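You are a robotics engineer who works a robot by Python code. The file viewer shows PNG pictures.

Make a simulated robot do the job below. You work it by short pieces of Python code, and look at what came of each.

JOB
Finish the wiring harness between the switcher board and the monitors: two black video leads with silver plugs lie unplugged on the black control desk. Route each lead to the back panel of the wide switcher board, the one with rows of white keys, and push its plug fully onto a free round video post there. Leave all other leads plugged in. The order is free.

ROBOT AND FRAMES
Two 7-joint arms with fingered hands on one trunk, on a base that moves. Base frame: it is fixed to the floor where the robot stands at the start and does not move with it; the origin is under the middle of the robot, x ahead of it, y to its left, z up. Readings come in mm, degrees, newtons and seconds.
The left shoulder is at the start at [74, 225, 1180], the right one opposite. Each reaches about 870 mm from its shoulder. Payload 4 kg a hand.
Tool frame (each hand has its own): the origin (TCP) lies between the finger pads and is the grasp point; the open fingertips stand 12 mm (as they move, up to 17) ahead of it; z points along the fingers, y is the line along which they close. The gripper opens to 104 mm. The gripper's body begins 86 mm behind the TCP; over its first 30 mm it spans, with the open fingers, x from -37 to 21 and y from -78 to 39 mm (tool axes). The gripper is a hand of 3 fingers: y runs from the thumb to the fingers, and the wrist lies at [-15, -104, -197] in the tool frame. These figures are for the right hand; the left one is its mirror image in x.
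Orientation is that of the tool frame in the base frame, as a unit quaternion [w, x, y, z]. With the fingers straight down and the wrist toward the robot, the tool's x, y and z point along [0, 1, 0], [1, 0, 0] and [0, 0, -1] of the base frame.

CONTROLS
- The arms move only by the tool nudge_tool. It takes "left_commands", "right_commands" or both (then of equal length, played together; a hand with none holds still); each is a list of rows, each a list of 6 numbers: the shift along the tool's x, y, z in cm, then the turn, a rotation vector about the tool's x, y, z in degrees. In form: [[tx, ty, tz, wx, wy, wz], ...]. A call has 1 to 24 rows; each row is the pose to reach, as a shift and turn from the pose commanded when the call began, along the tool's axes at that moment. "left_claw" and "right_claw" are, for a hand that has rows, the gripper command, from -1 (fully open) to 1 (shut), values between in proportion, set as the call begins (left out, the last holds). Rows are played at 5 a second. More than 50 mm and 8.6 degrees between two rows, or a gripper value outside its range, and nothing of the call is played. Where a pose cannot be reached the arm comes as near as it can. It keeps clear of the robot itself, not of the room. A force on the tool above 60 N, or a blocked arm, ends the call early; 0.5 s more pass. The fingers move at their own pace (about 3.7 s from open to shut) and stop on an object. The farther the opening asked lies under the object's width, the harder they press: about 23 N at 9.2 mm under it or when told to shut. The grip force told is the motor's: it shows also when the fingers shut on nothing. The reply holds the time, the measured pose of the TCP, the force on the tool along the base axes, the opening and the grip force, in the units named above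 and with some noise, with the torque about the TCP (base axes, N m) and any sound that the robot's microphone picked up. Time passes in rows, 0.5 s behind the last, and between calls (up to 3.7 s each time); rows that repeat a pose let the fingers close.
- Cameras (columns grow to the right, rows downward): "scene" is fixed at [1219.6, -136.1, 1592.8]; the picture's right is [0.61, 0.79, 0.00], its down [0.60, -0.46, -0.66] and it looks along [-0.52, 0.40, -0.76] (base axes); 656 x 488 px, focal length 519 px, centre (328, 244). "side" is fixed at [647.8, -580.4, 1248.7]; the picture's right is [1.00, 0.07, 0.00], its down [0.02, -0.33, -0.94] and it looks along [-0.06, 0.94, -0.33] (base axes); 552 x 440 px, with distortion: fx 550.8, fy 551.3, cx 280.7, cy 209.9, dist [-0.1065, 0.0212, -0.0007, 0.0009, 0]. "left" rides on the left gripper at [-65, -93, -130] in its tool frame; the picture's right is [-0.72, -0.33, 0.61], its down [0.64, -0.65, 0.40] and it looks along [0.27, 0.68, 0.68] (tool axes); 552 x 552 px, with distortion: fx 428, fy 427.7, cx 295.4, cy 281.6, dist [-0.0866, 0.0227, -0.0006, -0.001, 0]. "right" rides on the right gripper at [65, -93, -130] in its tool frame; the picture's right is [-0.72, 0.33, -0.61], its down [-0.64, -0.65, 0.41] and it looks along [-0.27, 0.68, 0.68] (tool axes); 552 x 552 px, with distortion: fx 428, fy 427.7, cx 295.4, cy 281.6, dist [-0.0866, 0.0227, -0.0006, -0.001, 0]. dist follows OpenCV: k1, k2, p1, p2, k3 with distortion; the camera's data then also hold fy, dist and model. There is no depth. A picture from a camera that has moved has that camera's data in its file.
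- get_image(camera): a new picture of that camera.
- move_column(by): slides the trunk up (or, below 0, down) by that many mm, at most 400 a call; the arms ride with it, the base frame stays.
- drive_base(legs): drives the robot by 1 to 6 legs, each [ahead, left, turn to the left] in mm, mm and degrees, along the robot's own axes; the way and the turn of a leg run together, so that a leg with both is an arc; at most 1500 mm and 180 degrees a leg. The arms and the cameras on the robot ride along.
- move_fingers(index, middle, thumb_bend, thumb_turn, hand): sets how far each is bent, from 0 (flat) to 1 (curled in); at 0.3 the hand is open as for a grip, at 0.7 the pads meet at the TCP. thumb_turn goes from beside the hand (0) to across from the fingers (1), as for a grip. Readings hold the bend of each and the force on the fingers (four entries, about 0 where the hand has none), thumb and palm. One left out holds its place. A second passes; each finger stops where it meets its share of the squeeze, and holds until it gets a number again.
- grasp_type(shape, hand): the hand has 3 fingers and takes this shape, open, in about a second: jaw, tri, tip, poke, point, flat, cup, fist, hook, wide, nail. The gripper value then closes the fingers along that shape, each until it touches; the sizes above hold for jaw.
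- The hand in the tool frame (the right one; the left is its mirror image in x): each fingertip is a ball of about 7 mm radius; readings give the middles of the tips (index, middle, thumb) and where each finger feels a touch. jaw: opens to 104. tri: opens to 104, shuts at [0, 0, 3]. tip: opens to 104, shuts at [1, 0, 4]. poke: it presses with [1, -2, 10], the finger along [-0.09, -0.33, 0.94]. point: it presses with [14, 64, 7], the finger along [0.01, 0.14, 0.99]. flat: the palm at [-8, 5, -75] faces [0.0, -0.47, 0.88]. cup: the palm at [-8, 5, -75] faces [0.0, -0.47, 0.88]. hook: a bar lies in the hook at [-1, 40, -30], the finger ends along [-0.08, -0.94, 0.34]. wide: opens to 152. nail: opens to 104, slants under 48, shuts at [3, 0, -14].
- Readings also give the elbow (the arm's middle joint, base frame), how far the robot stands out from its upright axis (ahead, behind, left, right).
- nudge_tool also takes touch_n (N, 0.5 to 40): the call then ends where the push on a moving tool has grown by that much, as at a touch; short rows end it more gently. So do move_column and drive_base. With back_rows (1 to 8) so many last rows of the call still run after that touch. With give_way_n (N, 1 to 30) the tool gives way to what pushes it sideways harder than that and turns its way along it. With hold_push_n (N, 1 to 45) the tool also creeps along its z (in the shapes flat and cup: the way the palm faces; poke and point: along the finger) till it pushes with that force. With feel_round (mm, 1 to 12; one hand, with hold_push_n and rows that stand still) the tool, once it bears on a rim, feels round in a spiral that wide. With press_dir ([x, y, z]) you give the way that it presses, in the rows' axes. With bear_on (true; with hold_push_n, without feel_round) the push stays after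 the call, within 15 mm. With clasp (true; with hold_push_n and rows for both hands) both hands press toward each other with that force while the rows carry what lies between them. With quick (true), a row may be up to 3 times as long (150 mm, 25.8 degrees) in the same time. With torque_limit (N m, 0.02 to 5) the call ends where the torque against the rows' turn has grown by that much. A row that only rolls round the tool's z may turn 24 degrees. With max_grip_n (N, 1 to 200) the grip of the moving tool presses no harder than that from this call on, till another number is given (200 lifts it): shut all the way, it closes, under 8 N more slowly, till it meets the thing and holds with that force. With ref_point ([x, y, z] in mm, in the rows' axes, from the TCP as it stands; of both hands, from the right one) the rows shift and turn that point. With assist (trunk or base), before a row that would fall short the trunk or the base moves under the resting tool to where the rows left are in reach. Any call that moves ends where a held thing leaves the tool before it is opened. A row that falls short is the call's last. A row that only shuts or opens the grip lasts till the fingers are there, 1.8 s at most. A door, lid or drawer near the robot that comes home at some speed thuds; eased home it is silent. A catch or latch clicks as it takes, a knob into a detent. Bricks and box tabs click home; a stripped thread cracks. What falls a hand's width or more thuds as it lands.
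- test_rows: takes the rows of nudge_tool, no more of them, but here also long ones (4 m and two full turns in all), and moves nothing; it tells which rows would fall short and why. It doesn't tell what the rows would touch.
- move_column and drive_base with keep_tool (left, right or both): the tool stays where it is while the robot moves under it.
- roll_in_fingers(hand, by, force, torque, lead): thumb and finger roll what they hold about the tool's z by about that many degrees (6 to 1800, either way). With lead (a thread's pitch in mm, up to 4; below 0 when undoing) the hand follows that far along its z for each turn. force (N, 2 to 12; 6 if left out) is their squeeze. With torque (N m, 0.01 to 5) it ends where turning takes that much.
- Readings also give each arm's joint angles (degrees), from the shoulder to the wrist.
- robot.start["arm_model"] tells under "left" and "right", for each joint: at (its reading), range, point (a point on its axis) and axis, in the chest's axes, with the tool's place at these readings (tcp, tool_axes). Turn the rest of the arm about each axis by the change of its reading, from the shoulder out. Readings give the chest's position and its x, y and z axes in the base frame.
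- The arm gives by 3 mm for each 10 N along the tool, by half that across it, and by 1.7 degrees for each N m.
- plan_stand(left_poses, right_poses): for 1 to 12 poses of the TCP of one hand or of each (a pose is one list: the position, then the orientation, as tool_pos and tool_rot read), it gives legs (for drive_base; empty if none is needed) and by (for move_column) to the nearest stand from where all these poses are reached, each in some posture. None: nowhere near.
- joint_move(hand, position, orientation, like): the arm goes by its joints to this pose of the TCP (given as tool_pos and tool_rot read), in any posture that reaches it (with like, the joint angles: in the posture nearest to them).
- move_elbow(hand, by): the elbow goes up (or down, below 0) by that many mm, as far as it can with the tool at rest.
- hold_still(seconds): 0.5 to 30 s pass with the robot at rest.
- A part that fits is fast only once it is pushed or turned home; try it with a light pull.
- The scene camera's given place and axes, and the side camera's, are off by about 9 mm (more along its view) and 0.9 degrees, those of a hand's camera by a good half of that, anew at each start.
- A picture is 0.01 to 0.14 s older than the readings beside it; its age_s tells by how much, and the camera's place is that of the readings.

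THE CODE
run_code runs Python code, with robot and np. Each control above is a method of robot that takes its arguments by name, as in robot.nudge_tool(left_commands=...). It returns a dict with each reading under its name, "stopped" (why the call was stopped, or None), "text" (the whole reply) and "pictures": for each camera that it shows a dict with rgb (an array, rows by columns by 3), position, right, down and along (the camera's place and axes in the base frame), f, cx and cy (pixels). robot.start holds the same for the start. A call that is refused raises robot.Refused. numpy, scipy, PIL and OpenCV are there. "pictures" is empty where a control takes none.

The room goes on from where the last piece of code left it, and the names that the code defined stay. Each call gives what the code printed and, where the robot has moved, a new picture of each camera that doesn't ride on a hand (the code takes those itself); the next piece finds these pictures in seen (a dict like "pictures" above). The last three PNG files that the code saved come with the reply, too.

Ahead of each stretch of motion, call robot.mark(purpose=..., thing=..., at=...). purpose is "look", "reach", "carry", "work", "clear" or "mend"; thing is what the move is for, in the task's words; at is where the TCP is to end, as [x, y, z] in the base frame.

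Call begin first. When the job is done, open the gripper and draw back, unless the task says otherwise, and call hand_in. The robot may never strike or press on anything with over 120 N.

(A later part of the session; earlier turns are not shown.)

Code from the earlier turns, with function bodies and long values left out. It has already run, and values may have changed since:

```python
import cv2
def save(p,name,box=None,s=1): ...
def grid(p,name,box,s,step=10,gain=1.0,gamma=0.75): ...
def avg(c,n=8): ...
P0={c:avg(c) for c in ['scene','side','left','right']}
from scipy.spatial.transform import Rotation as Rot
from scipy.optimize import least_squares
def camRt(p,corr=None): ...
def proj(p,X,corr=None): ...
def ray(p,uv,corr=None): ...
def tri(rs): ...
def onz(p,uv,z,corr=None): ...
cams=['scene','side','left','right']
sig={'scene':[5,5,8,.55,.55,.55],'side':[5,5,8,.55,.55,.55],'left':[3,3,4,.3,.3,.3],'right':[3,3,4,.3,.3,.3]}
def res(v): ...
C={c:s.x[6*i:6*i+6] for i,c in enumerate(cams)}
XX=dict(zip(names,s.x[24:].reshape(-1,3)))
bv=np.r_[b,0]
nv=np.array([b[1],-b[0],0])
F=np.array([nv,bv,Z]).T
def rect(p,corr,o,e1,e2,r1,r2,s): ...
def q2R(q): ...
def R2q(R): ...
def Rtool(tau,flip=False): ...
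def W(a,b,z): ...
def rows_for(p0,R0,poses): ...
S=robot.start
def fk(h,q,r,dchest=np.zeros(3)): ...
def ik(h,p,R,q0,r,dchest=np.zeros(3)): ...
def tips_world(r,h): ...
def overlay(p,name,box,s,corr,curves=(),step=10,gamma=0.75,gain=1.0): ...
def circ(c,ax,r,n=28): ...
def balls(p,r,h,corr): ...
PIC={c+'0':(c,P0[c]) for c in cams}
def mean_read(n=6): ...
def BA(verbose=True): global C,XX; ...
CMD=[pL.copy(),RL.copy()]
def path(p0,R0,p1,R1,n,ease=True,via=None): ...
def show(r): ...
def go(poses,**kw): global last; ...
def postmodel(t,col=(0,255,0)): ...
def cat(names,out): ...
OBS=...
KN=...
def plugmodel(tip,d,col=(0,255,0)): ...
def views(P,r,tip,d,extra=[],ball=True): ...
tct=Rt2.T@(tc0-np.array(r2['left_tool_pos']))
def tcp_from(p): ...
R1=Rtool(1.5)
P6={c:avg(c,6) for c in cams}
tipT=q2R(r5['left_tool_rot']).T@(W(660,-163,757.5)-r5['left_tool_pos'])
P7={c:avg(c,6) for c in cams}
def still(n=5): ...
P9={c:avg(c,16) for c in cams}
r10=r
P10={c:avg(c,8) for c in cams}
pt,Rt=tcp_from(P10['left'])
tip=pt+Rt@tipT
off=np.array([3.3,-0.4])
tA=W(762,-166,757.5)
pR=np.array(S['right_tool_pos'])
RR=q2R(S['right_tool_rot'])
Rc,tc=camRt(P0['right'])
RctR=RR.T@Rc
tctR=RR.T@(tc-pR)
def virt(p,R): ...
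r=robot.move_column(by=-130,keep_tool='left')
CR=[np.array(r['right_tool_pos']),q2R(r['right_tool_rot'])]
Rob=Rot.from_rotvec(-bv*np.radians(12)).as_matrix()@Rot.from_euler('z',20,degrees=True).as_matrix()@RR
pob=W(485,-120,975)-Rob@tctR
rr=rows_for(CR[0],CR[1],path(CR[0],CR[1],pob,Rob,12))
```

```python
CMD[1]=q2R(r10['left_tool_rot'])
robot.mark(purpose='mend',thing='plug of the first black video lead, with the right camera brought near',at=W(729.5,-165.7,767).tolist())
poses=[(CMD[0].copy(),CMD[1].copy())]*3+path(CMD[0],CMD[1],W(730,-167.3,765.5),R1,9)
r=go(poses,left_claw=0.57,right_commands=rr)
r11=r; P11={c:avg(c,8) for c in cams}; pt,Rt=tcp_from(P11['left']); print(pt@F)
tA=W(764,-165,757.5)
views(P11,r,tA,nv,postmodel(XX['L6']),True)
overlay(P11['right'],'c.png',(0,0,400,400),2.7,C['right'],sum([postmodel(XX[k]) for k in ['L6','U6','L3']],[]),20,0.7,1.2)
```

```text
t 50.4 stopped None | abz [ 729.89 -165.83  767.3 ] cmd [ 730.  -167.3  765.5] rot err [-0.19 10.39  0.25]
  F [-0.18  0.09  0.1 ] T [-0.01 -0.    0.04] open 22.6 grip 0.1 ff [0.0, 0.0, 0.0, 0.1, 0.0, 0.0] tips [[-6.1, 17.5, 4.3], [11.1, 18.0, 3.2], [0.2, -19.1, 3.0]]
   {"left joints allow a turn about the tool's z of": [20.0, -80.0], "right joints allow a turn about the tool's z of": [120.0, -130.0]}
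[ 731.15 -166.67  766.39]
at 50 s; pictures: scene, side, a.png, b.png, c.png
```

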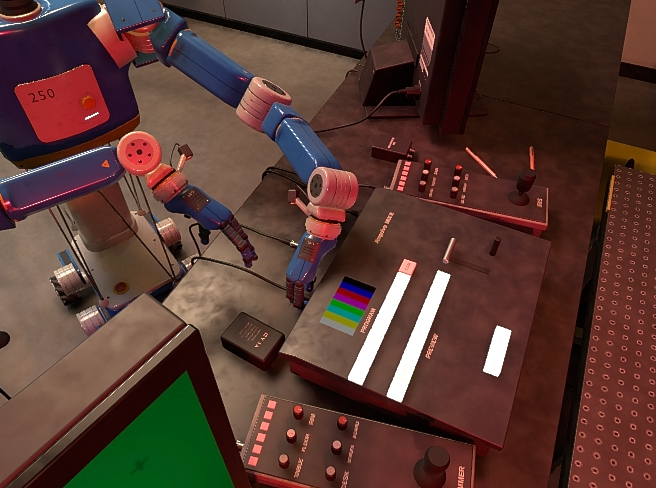

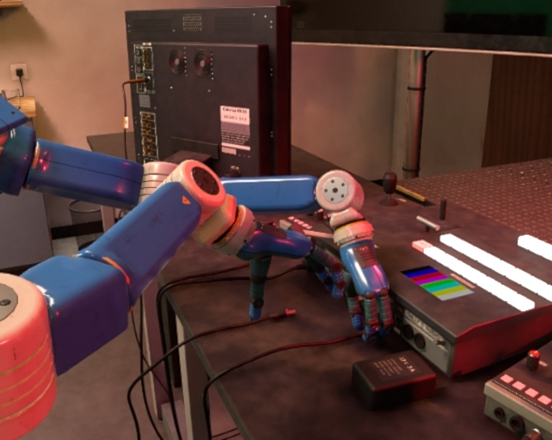

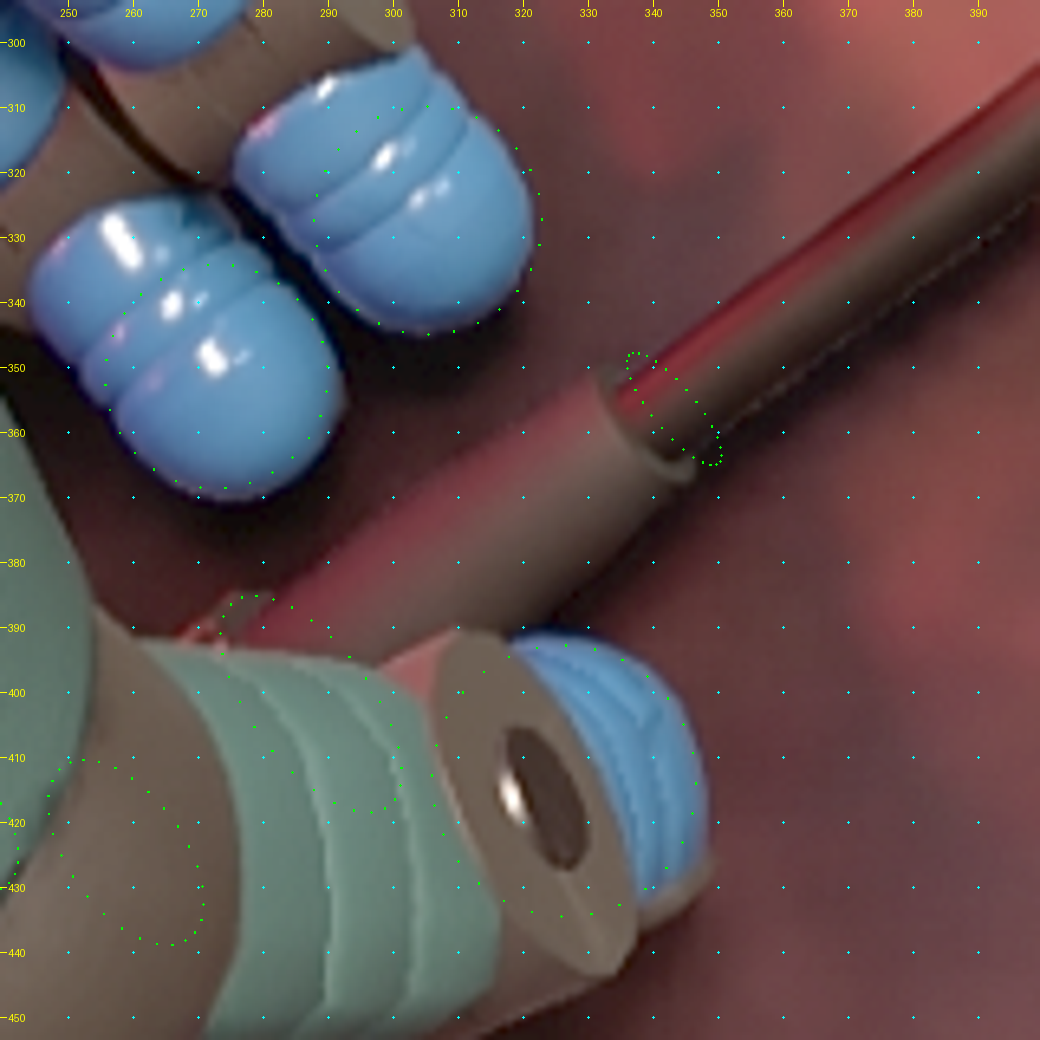

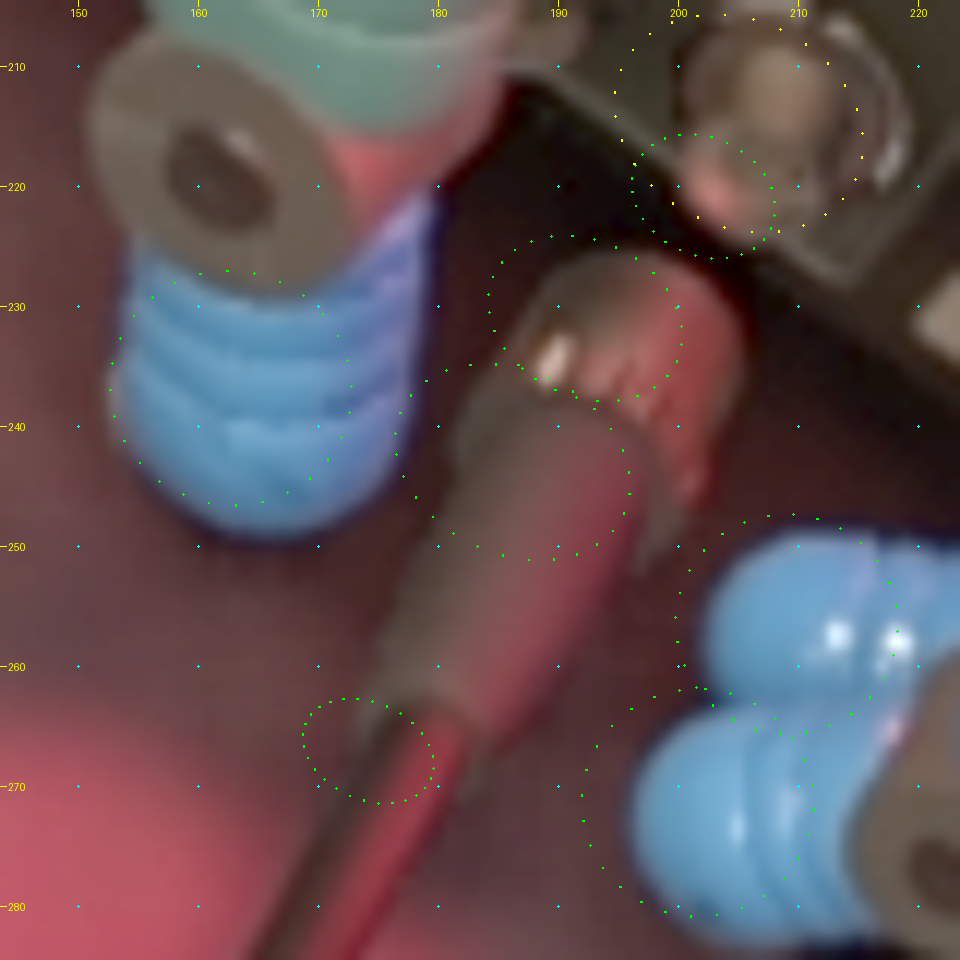

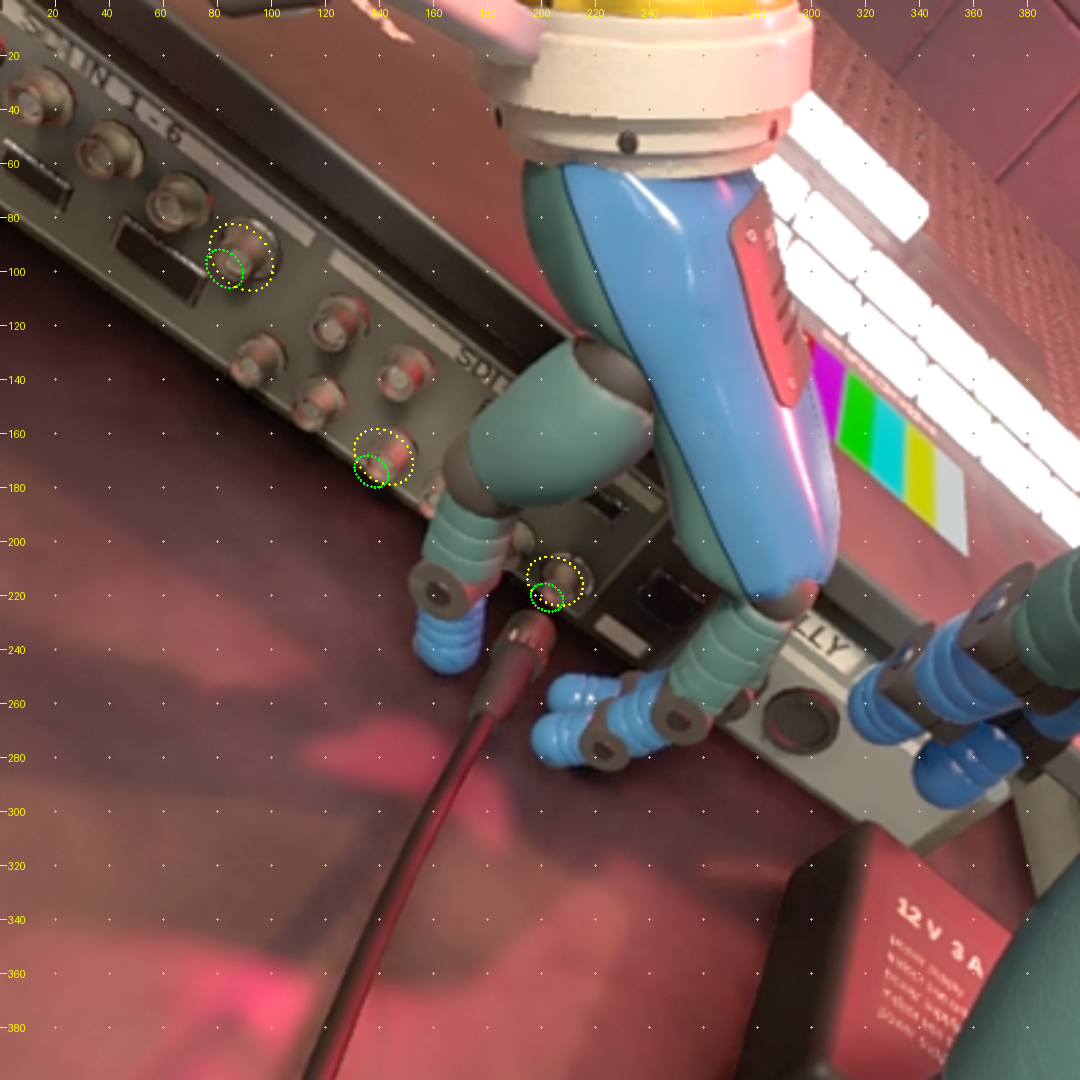

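```python
robot.mark(purpose='mend',thing='plug of the first black video lead',at=W(732.5,-166,762).tolist())
r=go(path(CMD[0],R1,W(732.5,-167.2,757.3),R1,6,via=W(732.5,-167.2,765)))
if 2<r['left_force'][2]<10:
    r=go([(CMD[0].copy(),R1)]*8,left_claw=1.0,max_grip_n=6)
r12=r; P12={c:avg(c,8) for c in cams}; pt,Rt=tcp_from(P12['left']); print(pt@F)
grid(P12['left'],'a.png',(220,290,400,490),5,10,1.5,0.6)
grid(P12['right'],'b.png',(150,195,240,290),11,10,1.5,0.6)
```

```text
t 52.0 stopped None | abz [ 732.12 -165.89  761.4 ] cmd [ 732.5 -167.2  757.3] rot err [-0.24 10.17  0.13]
  F [0.18 0.13 5.8 ] T [0.06 0.03 0.03] open 23.1 grip 0.1 ff [1.1, 0.1, 0.1, 0.0, 4.4, 0.0] tips [[-6.1, 17.5, 4.3], [11.1, 18.0, 3.2], [-0.4, -19.7, 2.9]]
   {'left_touch': [[-9.6, 16.7, 11.7], None, [-3.6, -22.7, 12.3]], "left joints allow a turn about the tool's z of": [20.0, -80.0]}
t 54.8 stopped None | abz [ 732.75 -165.99  762.6 ] cmd [ 732.5 -167.2  757.3] rot err [-0.09 10.25  0.04]
  F [-0.5  1.4  5.7] T [ 0.11  0.03 -0.01] open 2.6 grip 5.7 ff [3.4, 4.3, 0.1, 0.0, 12.6, 0.0] tips [[-6.0, 7.2, 4.1], [11.1, 7.3, 5.3], [-0.4, -14.8, 3.4]]
   {'left_mean force': [-1.0, 1.59, 6.41], 'left_touch': [[-6.5, 2.5, 3.3], [9.8, 1.9, 6.0], [-0.6, -12.0, 8.2]], 'right_mean force': [-0.06, -0.1, 0.04], "left joints allow a turn about the tool's z of": [20.0, -80.0]}
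[ 733.81 -166.67  763.28]
at 55 s; pictures: scene, side, a.png, b.png
```

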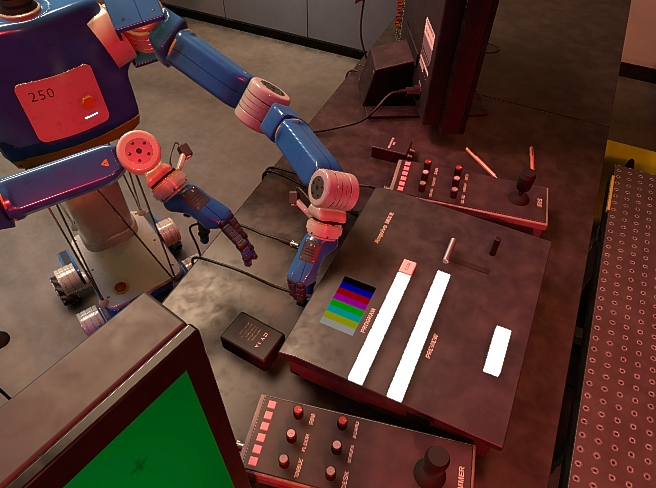

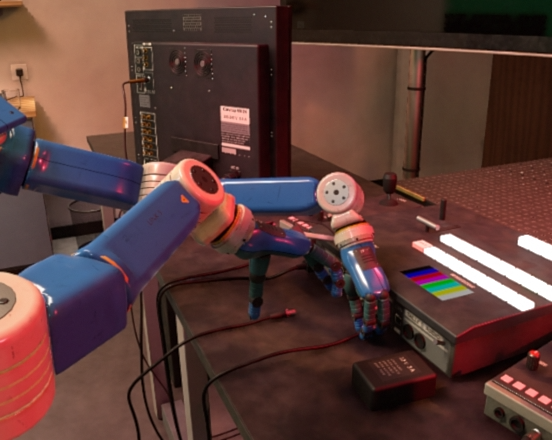

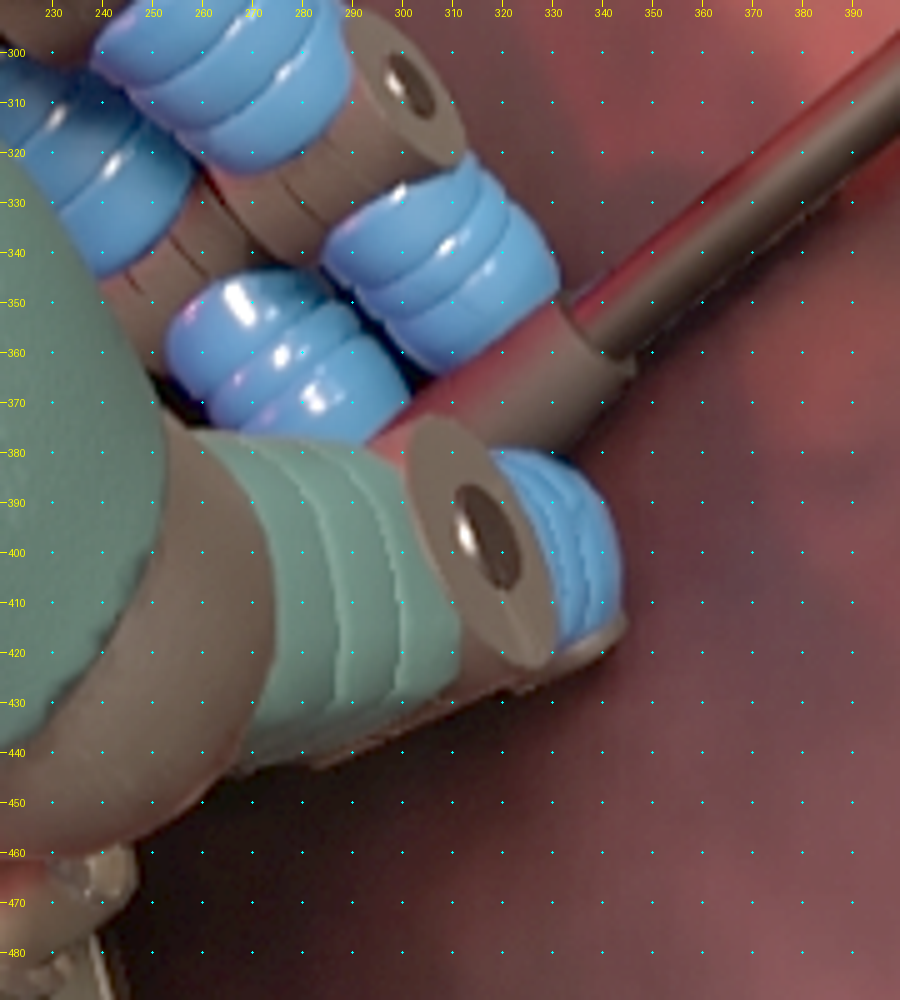

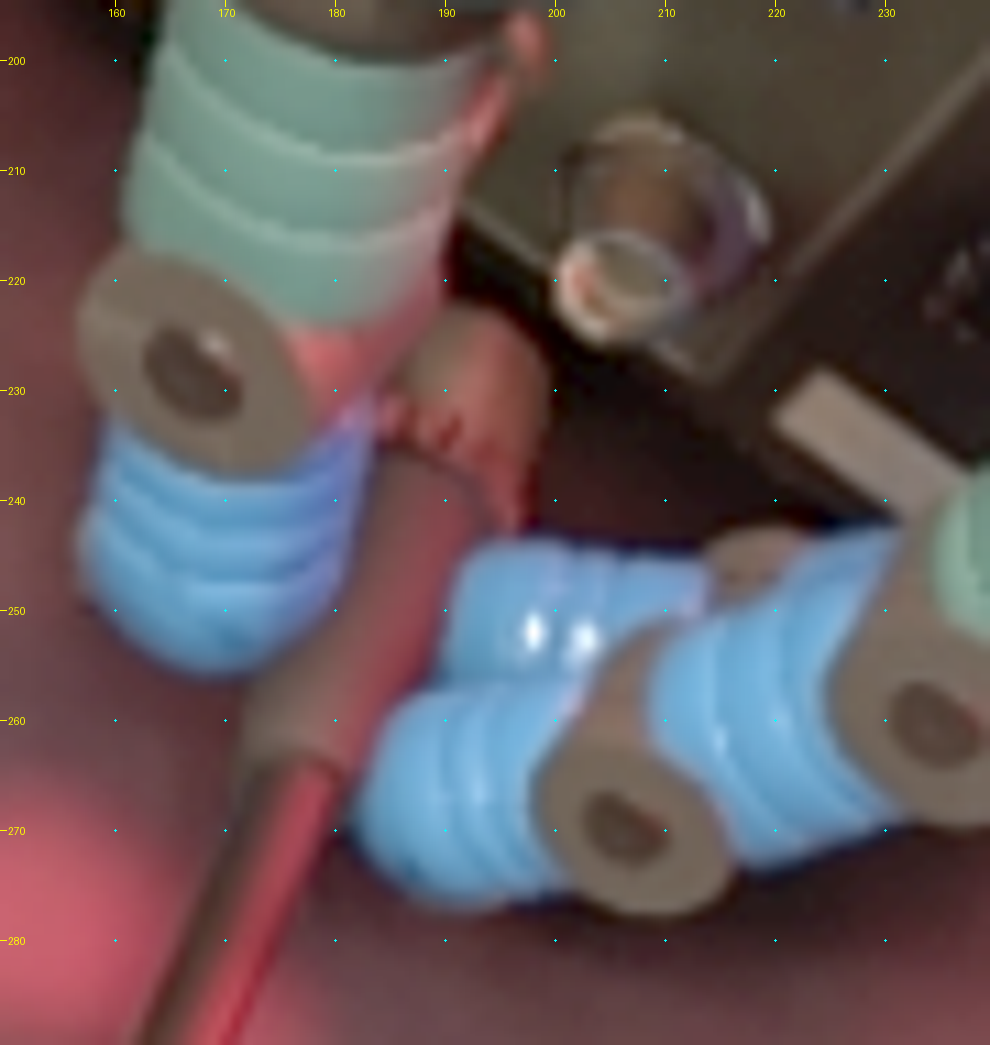

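```python
robot.mark(purpose='carry',thing='first black video lead, to the free round video post',at=W(726,-168,776).tolist())
poses=path(CMD[0],R1,W(732,-167.2,763),R1,3,ease=False)
poses+=path(poses[-1][0],R1,W(726.5,-169.5,774.5),R1,7,via=W(726.5,-168,766))
r=go(poses,left_claw=1.0,max_grip_n=9)
r13=r; P13={c:avg(c,10) for c in cams}; pt,Rt=tcp_from(P13['left']); print(pt@F)
grid(P13['left'],'a.png',(210,290,400,552),4.5,10,1.5,0.6)
grid(P13['right'],'b.png',(160,190,240,280),12,10,1.5,0.6)
grid(P13['right'],'c.png',(0,20,200,200),6,10,1.3,0.7)
```

```text
t 57.1 stopped None | abz [ 725.46 -167.78  774.8 ] cmd [ 726.5 -169.5  774.5] rot err [-0.19 10.39  0.25]
  F [ 0.54 -0.06  0.8 ] T [0.   0.02 0.01] open 3.3 grip 9.1 ff [5.4, 4.9, 0.0, 0.0, 9.9, 0.0] tips [[-5.0, 7.6, 3.6], [11.1, 7.3, 5.3], [0.0, -14.5, 3.2]]
   {'left_touch': [[-3.9, 2.4, 5.0], [10.7, 0.9, 4.9], [1.3, -8.2, 4.0]], "left joints allow a turn about the tool's z of": [20.0, -80.0]}
[ 725.9  -168.31  775.37]
at 57 s; pictures: scene, side, a.png, b.png, c.png
```

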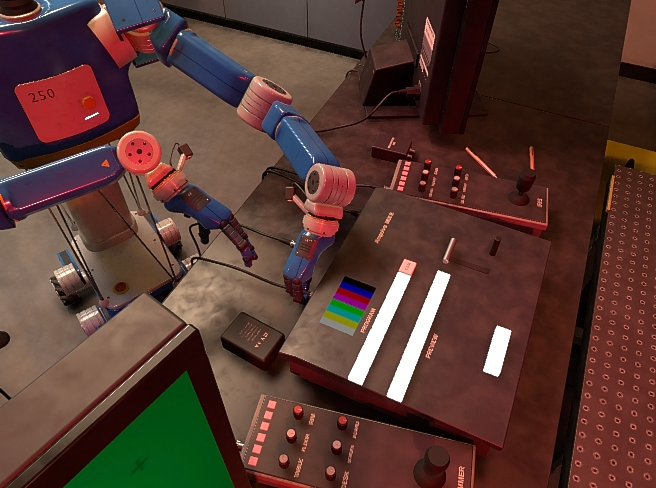

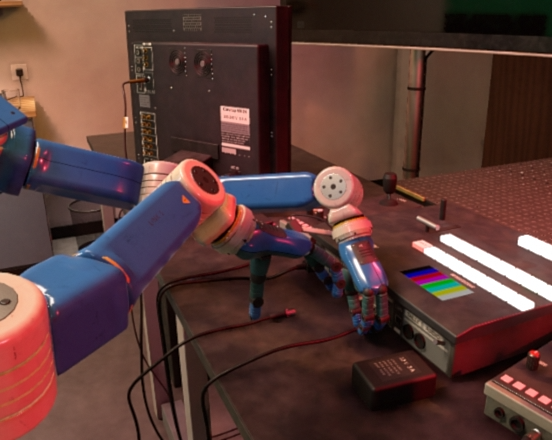

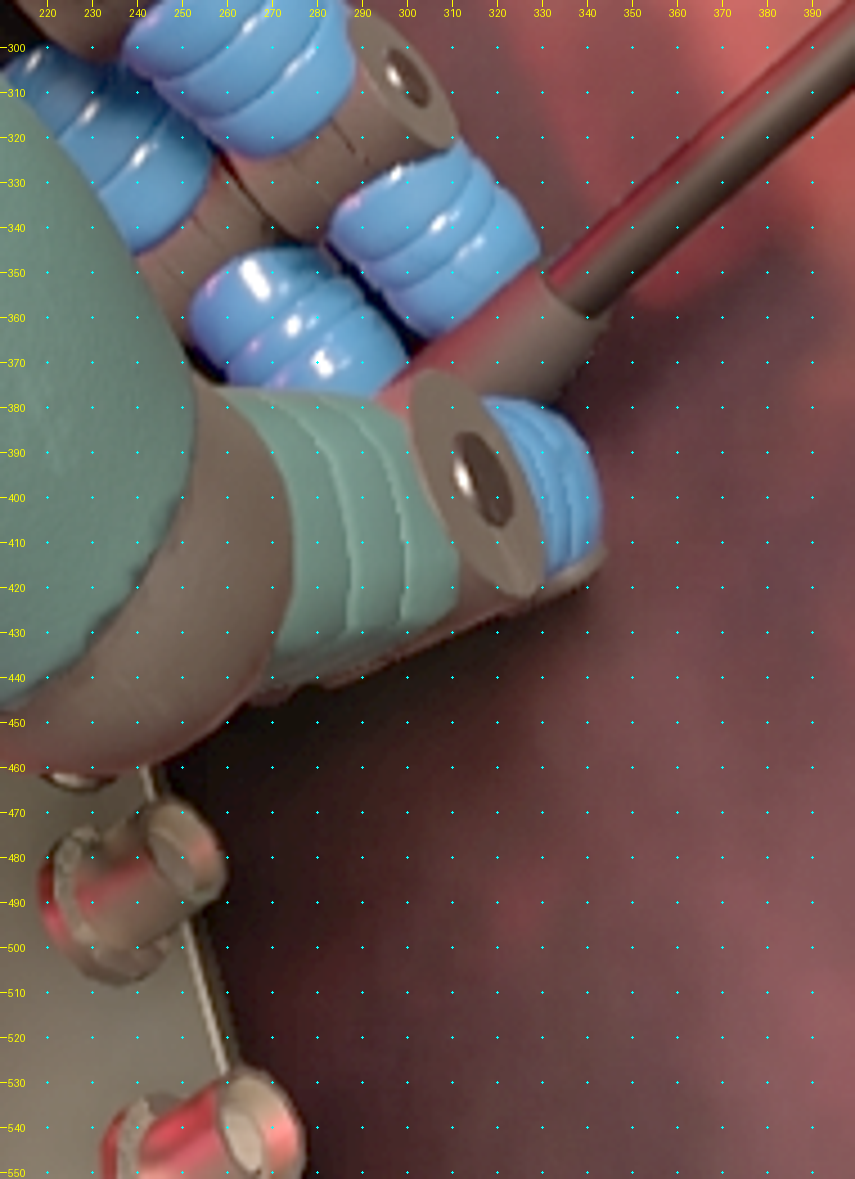

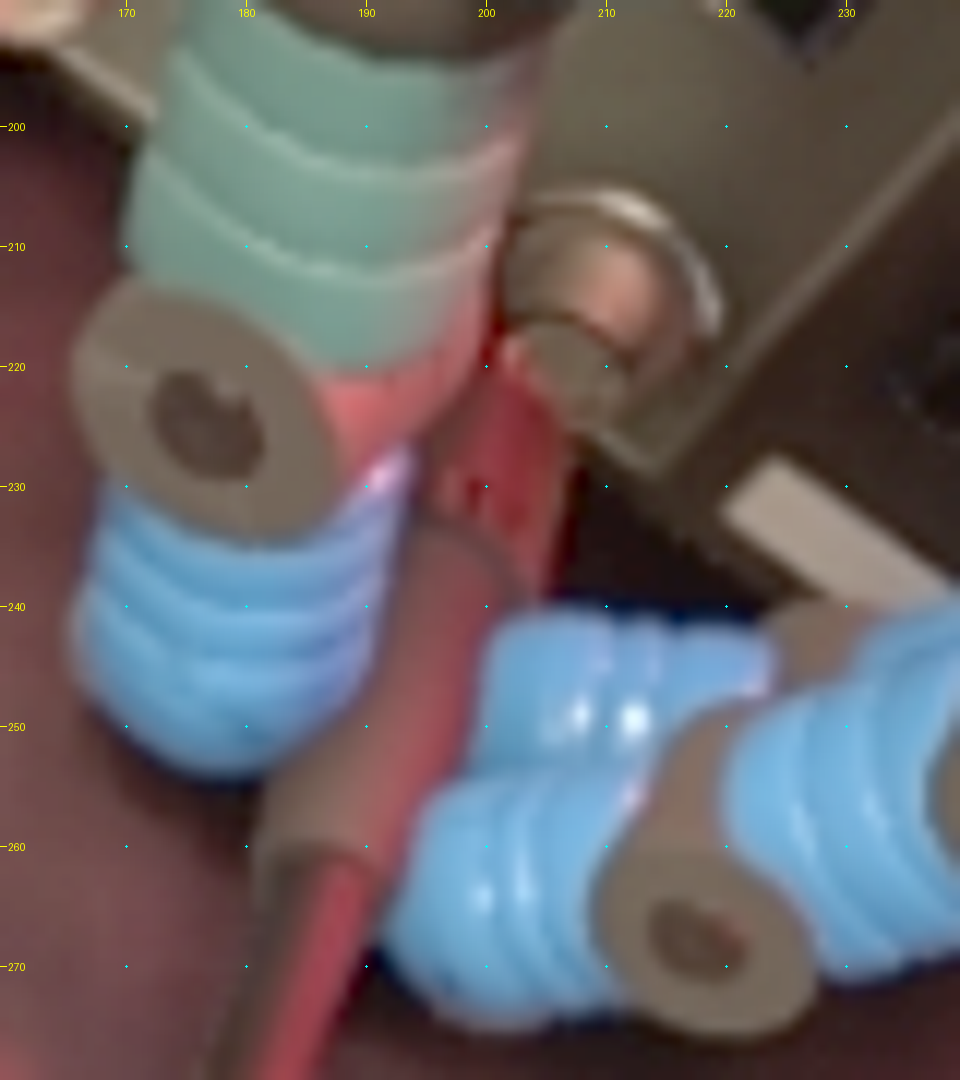

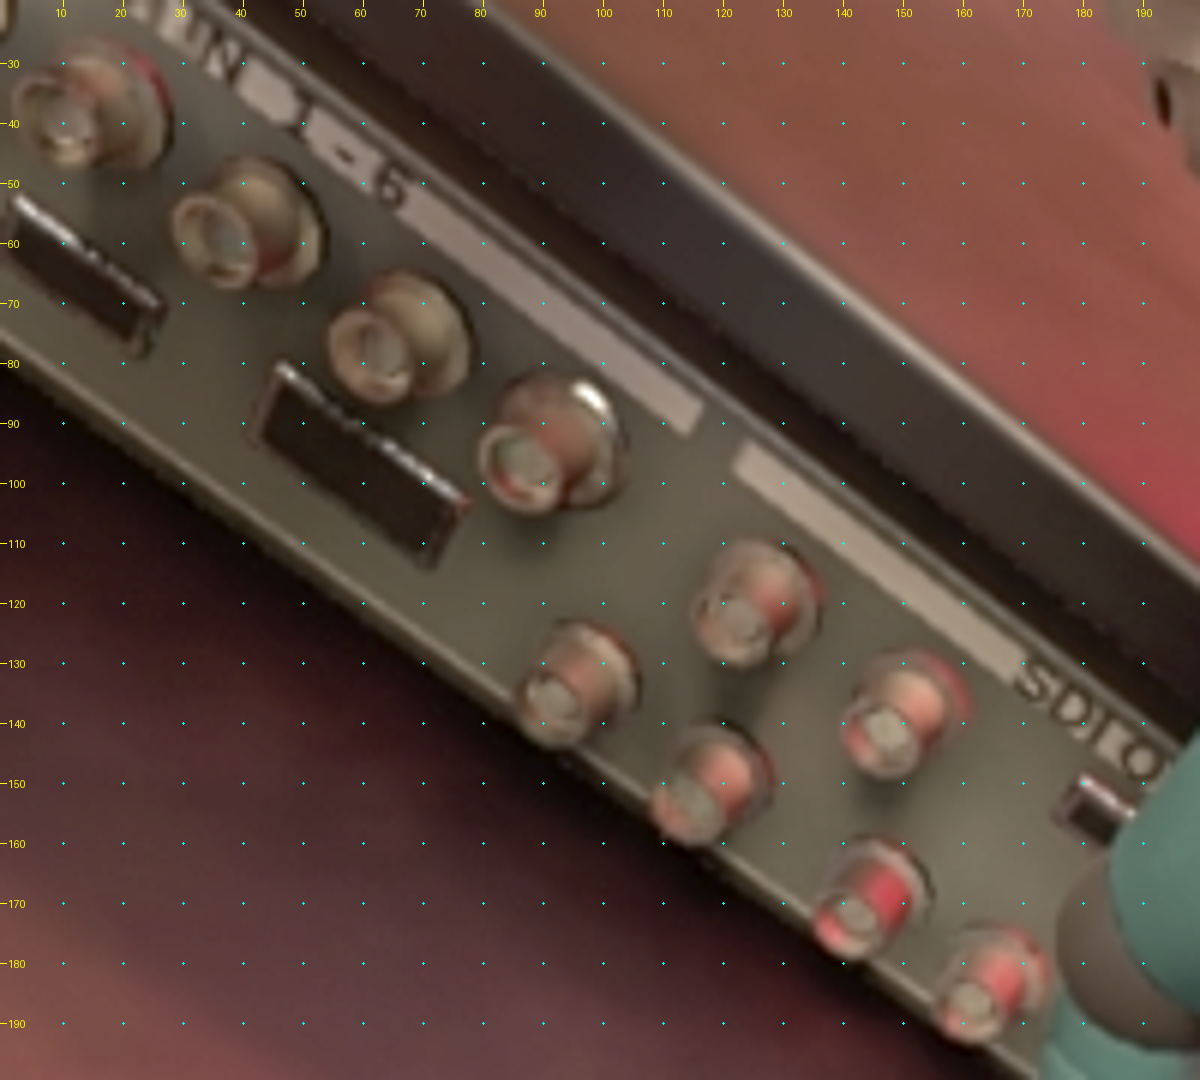

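```python
PIC.update(right13=('right',P13['right']),left13=('left',P13['left']),left7=('left',P7['left']),left9=('left',P9['left']),left6=('left',P6['left']))
for n,uv in dict(U3=(9,39.3),U4=(35.2,59.3),U5=(61.2,78.8),U6=(86.2,97.7),U7=(121.7,123.5),U8=(146.3,142.5),L1=(91,137.6),L2=(114.2,154),L3=(141,173),L4=(161,187.2),L6=(205.6,220.7),L6b=(209.8,214.2),U6b=(93.3,93.3)).items(): OBS.append((n,'right13',uv,.35))
OBS+=[('L5','left13',(250.7,478.5),.5),('L4','left13',(267.3,540.3),.6),('L5','left7',(264.7,464.5),.5),('L4','left7',(283.8,526),.5),('L5','left9',(266.3,460.3),.5),('L4','left9',(285.7,521.8),.5),('L6','left6',(206,456.3),.5),('L5','left6',(216,499.5),.5)]
def BA2():
    global C,XX,CP
    names=sorted({o[0] for o in OBS}); keys=[k for k in PIC if PIC[k][0] in('left','right')]
    X0=np.array([XX[n] if n in XX else tri([ray(PIC[k][1],uv,C[PIC[k][0]]) for m,k,uv,s in OBS if m==n])[0] for n in names])
    ix={n:i for i,n in enumerate(names)}; G={k:[(ix[m],uv,s) for m,kk,uv,s in OBS if kk==k] for k in PIC}; o=24+6*len(keys)
    iL=[ix[n] for n in names if n[0]=='L' and len(n)==2]; iU=[ix[n] for n in names if n[0]=='U' and len(n)==2]
    def un(v):
        Cc={c:v[6*i:6*i+6] for i,c in enumerate(cams)}
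        cp={k:Cc[PIC[k][0]]+(v[24+6*keys.index(k):30+6*keys.index(k)] if k in keys else 0) for k in PIC}
        return Cc,cp,v[o:].reshape(-1,3)
    def res(v):
        Cc,cp,X=un(v); r=[Cc[c]/sig[c] for c in cams]+[v[24:o]/np.tile([.7,.7,.7,.12,.12,.12],len(keys))]
        for k,g in G.items():
            if g: r.append(((np.atleast_2d(proj(PIC[k][1],X[[x[0] for x in g]],cp[k]))-[x[1] for x in g])/np.array([[x[2]] for x in g])).ravel())
        for x,k,uv,s in KN: r.append((proj(PIC[k][1],x,cp[k])-uv)/s/1.5)
        for I in (iL+[ix['L6b']],iU+[ix['U6b']]): r.append((X[I,2]-X[I,2].mean())/0.1)
        Y=X[iL+iU]@F; c=np.polyfit(Y[:,1],Y[:,0],1); r.append((Y[:,0]-np.polyval(c,Y[:,1]))/0.15)
        return np.concatenate(r)
    s=least_squares(res,np.r_[np.concatenate([C[c] for c in cams]),np.zeros(o-24),X0.ravel()],loss='soft_l1',f_scale=2)
    C,CP,X=un(s.x); XX=dict(zip(names,X)); print(C)
    for m,k,uv,s_ in OBS:
        e=proj(PIC[k][1],XX[m],CP[k])-uv
        if np.linalg.norm(e)>2.2*s_: print('  big',m,k,e)
    Y=X[iL+iU]@F; print('yaw off',-np.degrees(np.polyfit(Y[:,1],Y[:,0],1)[0]))
BA2()
for n in ['Atip','Aboot','Btip','Bboot','L4','L5','L6','L6b','U5','U6','U6b','U7','corner']: print(n,XX[n]@F)
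e13,err=tri([ray(P13['left'],(335.3,354.5),CP['left13']),ray(P13['right'],(186,264.7),CP['right13'])]); print('boot end',e13@F,err)
def dirv(yaw,pit): return F@np.array([np.cos(np.radians(yaw))*np.cos(np.radians(pit)),np.sin(np.radians(yaw))*np.cos(np.radians(pit)),np.sin(np.radians(pit))])
PROF=[(0,6.7),(11.5,6.7),(11.5,7.7),(16.5,7.7),(16.5,6.0),(46,4.1)]
def sil(p,corr,tip,d,col=(0,255,0)):
    c=camRt(p,corr)[1]; w=np.cross(d,tip-c); w/=np.linalg.norm(w); out=[]
    for (s0,r0),(s1,r1_) in list(zip(PROF[:-1],PROF[1:]))+[((46,3),(66,3))]:
        if s1>s0:
            s=np.arange(s0,s1,1.2); rr_=np.interp(s,[s0,s1],[r0,r1_])
            for g in (1,-1): out.append((tip-np.outer(s,d)+g*np.outer(rr_,w),col))
    return out+[(circ(tip-d*PROF[i][0],d,PROF[i][1]),col) for i in (0,3,5)]
d13=dirv(4,-3); t13=e13+46*d13; print(t13@F)
overlay(P13['left'],'a.png',(230,300,390,460),7,CP['left13'],sil(P13['left'],CP['left13'],t13,d13),10,0.55,1.7)
overlay(P13['right'],'b.png',(170,200,225,280),14,CP['right13'],sil(P13['right'],CP['right13'],t13,d13)+postmodel(XX['L6'],(0,200,255)),10,0.6,1.8)
e11=onz(P11['right'],(178.7,267.3),757.7,CP['right13']); t11=onz(P11['right'],(196.8,233),757.7,CP['right13']); print(e11@F,t11@F); d11=(t11-e11)/np.linalg.norm(t11-e11)
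overlay(P11['right'],'c.png',(165,210,220,285),14,CP['right13'],sil(P11['right'],CP['right13'],e11+46*d11,d11)+postmodel(XX['L6'],(0,200,255)),10,0.6,1.8)
```

```text
{'scene': array([ 0.53, -3.75, -4.64,  0.19,  0.27, -0.59]), 'side': array([-6.07, -0.31,  0.4 , -0.25, -0.13,  0.52]), 'left': array([-0.82,  1.07, 10.9 ,  0.19,  0.06,  0.  ]), 'right': array([-3.21,  1.79,  9.46, -0.38, -0.11, -0.5 ])}
  big Atip side0 [-1.32  0.34]
  big Btip side0 [-1.19  0.07]
yaw off -0.1137493985457982
Atip [ 658.11 -162.61  758.12]
Aboot [ 611.5  -162.67  759.11]
Btip [658.39 -53.41 758.66]
Bboot [611.34 -54.44 758.54]
L4 [ 766.23 -124.24  770.75]
L5 [ 766.18 -147.07  770.72]
L6 [ 766.14 -165.89  770.72]
L6b [ 776.19 -166.33  770.73]
U5 [766.37 -32.   795.37]
U6 [766.37 -50.8  795.36]
U6b [775.93 -50.99 795.39]
U7 [766.35 -78.24 795.4 ]
corner [ 767.05 -332.75  837.95]
boot end [ 713.23 -167.7   768.33] [np.float64(0.4255809877670178), np.float64(0.4255809877667894)]
[ 759.06 -164.5   765.92]
[ 718.28 -166.65  757.7 ] [ 763.4  -167.47  757.7 ]
at 57 s; pictures: a.png, b.png, c.png
```

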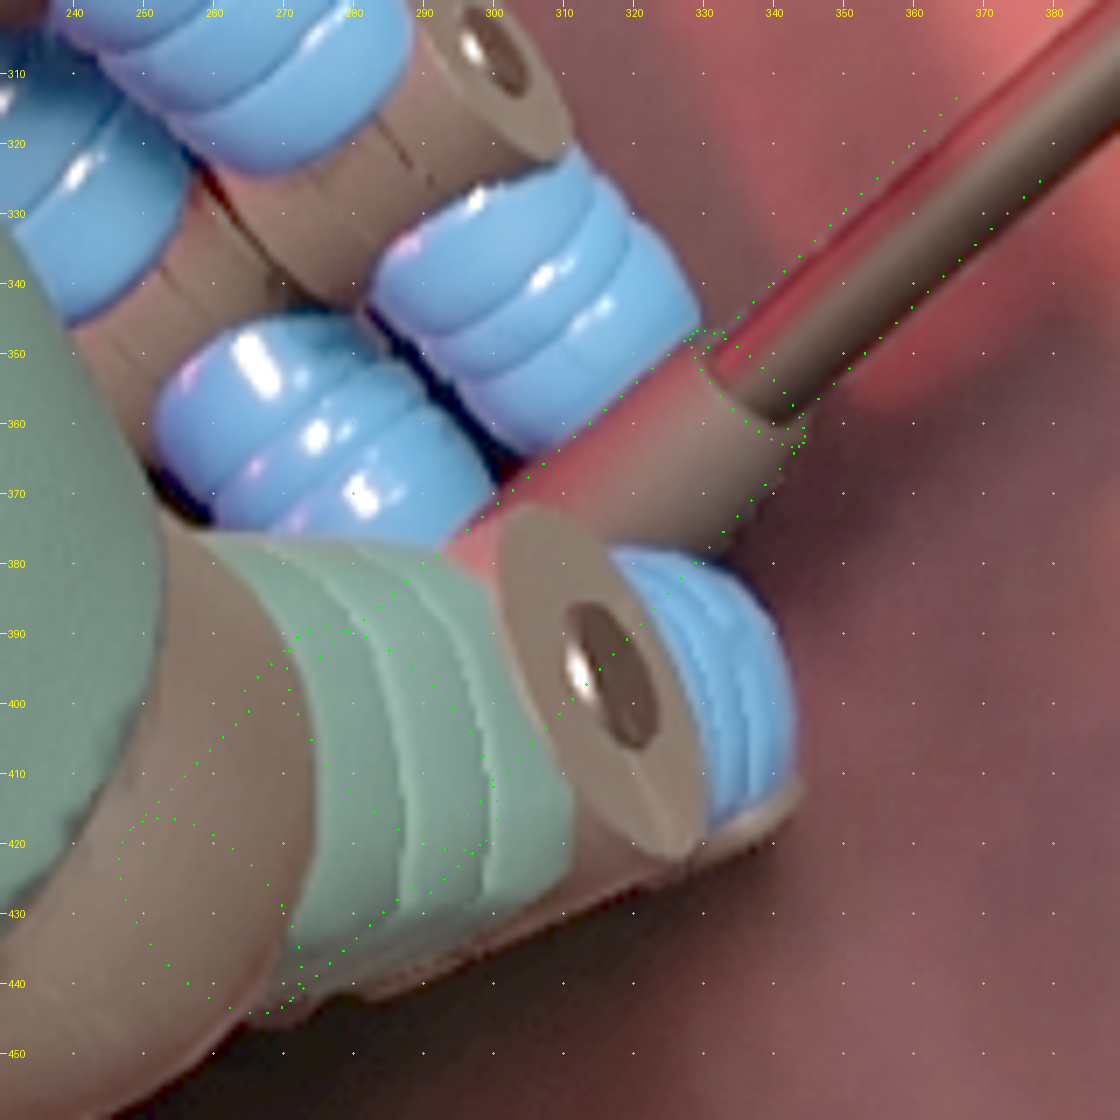

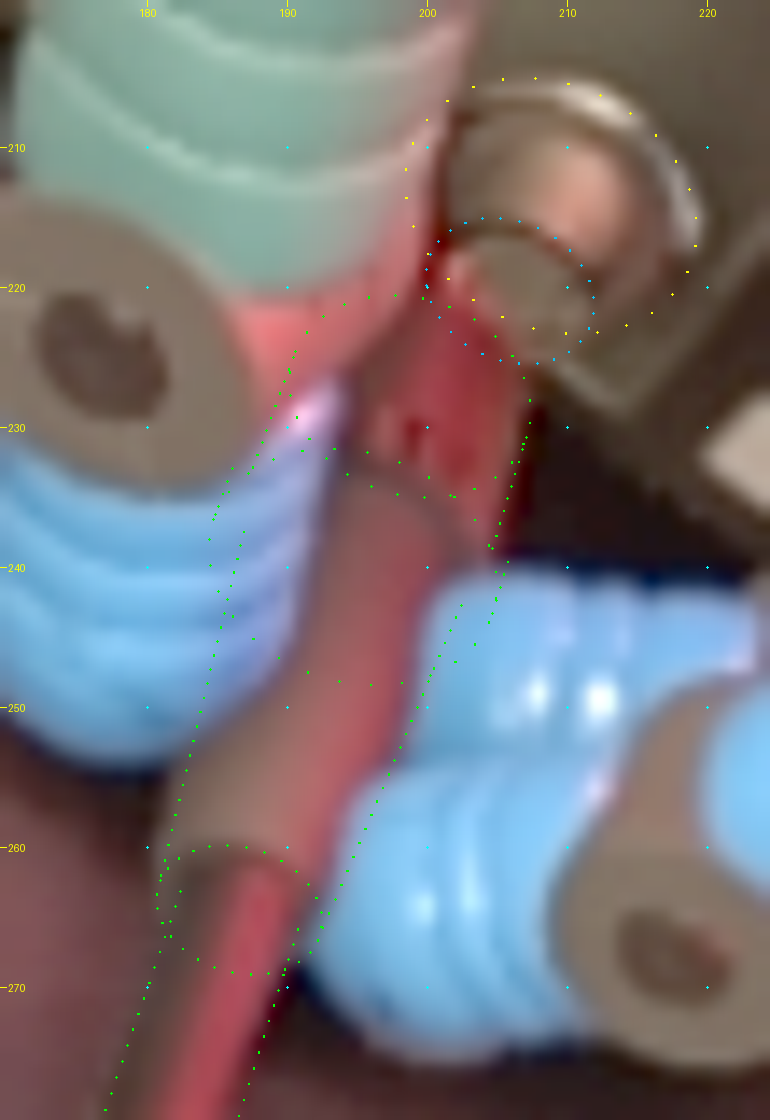

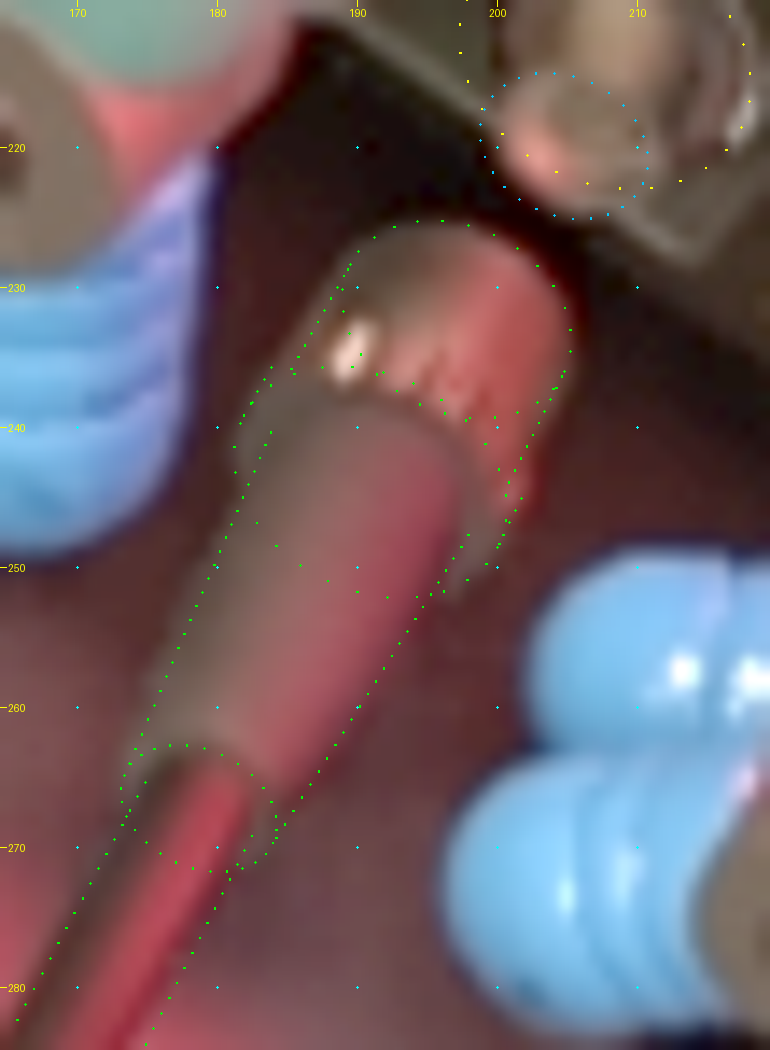

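```python
def regist(P,ref,corr,pts,half=9):
    # pose correction for picture P from static patches matched against picture ref
    g=lambda p:cv2.cvtColor(p['rgb'],cv2.COLOR_RGB2GRAY).astype(np.float32)
    A,B=g(ref),g(P); sh=[]
    for u,v in pts:
        T_=A[v-half:v+half+1,u-half:u+half+1]; w=np.array([[1,0,u-half],[0,1,v-half]],np.float32)
        try:
            cc,w=cv2.findTransformECC(T_,B,w,cv2.MOTION_TRANSLATION,(3,60,1e-5),None,1)
            if cc>0.85: sh.append(w[:,2]-[u-half,v-half])
        except Exception as e: pass
    return np.median(sh,0),np.std(sh,0),len(sh)
RP=[(224,233),(60,98),(174,136),(215,226),(297,266),(112,92)]
s11=regist(P11['right'],P13['right'],None,RP); print(s11)
X,e=tri([ray(P11['left'],(338,358.7),C['left']),ray(P13['right'],np.array((178.7,267.3))-s11[0],CP['right13'])]); print('lying boot end',X@F,e)
def align(tip,d,tip_goal):
    ax=np.cross(d,nv); dR=Rot.from_rotvec(ax/ (np.linalg.norm(ax)+1e-12)*np.arcsin(np.linalg.norm(ax))).as_matrix()
    return tip_goal+dR@(CMD[0]-tip), dR@CMD[1]
d13=dirv(4.5,-3); t13=e13+46*d13
p,R=align(t13,d13,XX['L6']-2*nv); print(p@F)
robot.mark(purpose='carry',thing='first plug, in line with the video post',at=p.tolist())
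r=go(path(CMD[0],CMD[1],p,R,6))
r14=r; P14={c:avg(c,10) for c in cams}; pt,Rt=tcp_from(P14['left']); print(pt@F)
def shifted(P):
    s=regist(P['right'],P13['right'],None,RP); print('right shift',s)
    q=dict(P13['right']); q['rgb']=P['right']['rgb']; q['cx']+=s[0][0]; q['cy']+=s[0][1]; return q
Q=shifted(P14); t=XX['L6']-2*nv
overlay(P14['left'],'a.png',(220,310,380,552),5,C['left'],sil(P14['left'],C['left'],t,nv)+postmodel(XX['L5'],(0,200,255))+postmodel(XX['L4'],(0,200,255)),10,0.55,1.7)
overlay(Q,'b.png',(175,195,235,275),14,CP['right13'],sil(Q,CP['right13'],t,nv),10,0.6,1.8)
print(proj(P14['left'],np.array([XX['L5'],XX['L4'],t-46*nv]),C['left']),proj(Q,np.array([t,t-46*nv]),CP['right13']))
```

```text
(array([-0.09, -0.74]), array([0.22, 0.21]), 6)
lying boot end [ 720.19 -166.8   755.48] [np.float64(0.4219648173851189), np.float64(0.4219648173851469)]
[ 730.89 -168.71  777.58]
t 58.5 stopped None | abz [ 731.02 -167.34  778.7 ] cmd [ 730.89 -168.71  777.58] rot err [ 0.36  7.41 -4.17]
  F [-0.63 -0.12 -0.2 ] T [ 0.02 -0.01  0.  ] open 3.0 grip 8.9 ff [5.1, 4.6, 0.1, 0.1, 9.7, 0.1] tips [[-5.0, 7.6, 3.6], [11.1, 7.3, 5.3], [0.0, -14.5, 3.2]]
   {'left_touch': [[-4.2, 2.7, 3.7], [10.7, 2.2, 4.6], [0.8, -9.3, 5.2]], "left joints allow a turn about the tool's z of": [20.0, -90.0]}
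[ 731.79 -168.41  779.38]
right shift (array([0.24, 0.22]), array([1.5 , 1.08]), 4)
[[278.54 475.63]
 [301.64 535.2 ]
 [342.64 355.05]] [[205.51 221.92]
 [188.45 257.11]]
at 59 s; pictures: scene, side, a.png, b.png
```

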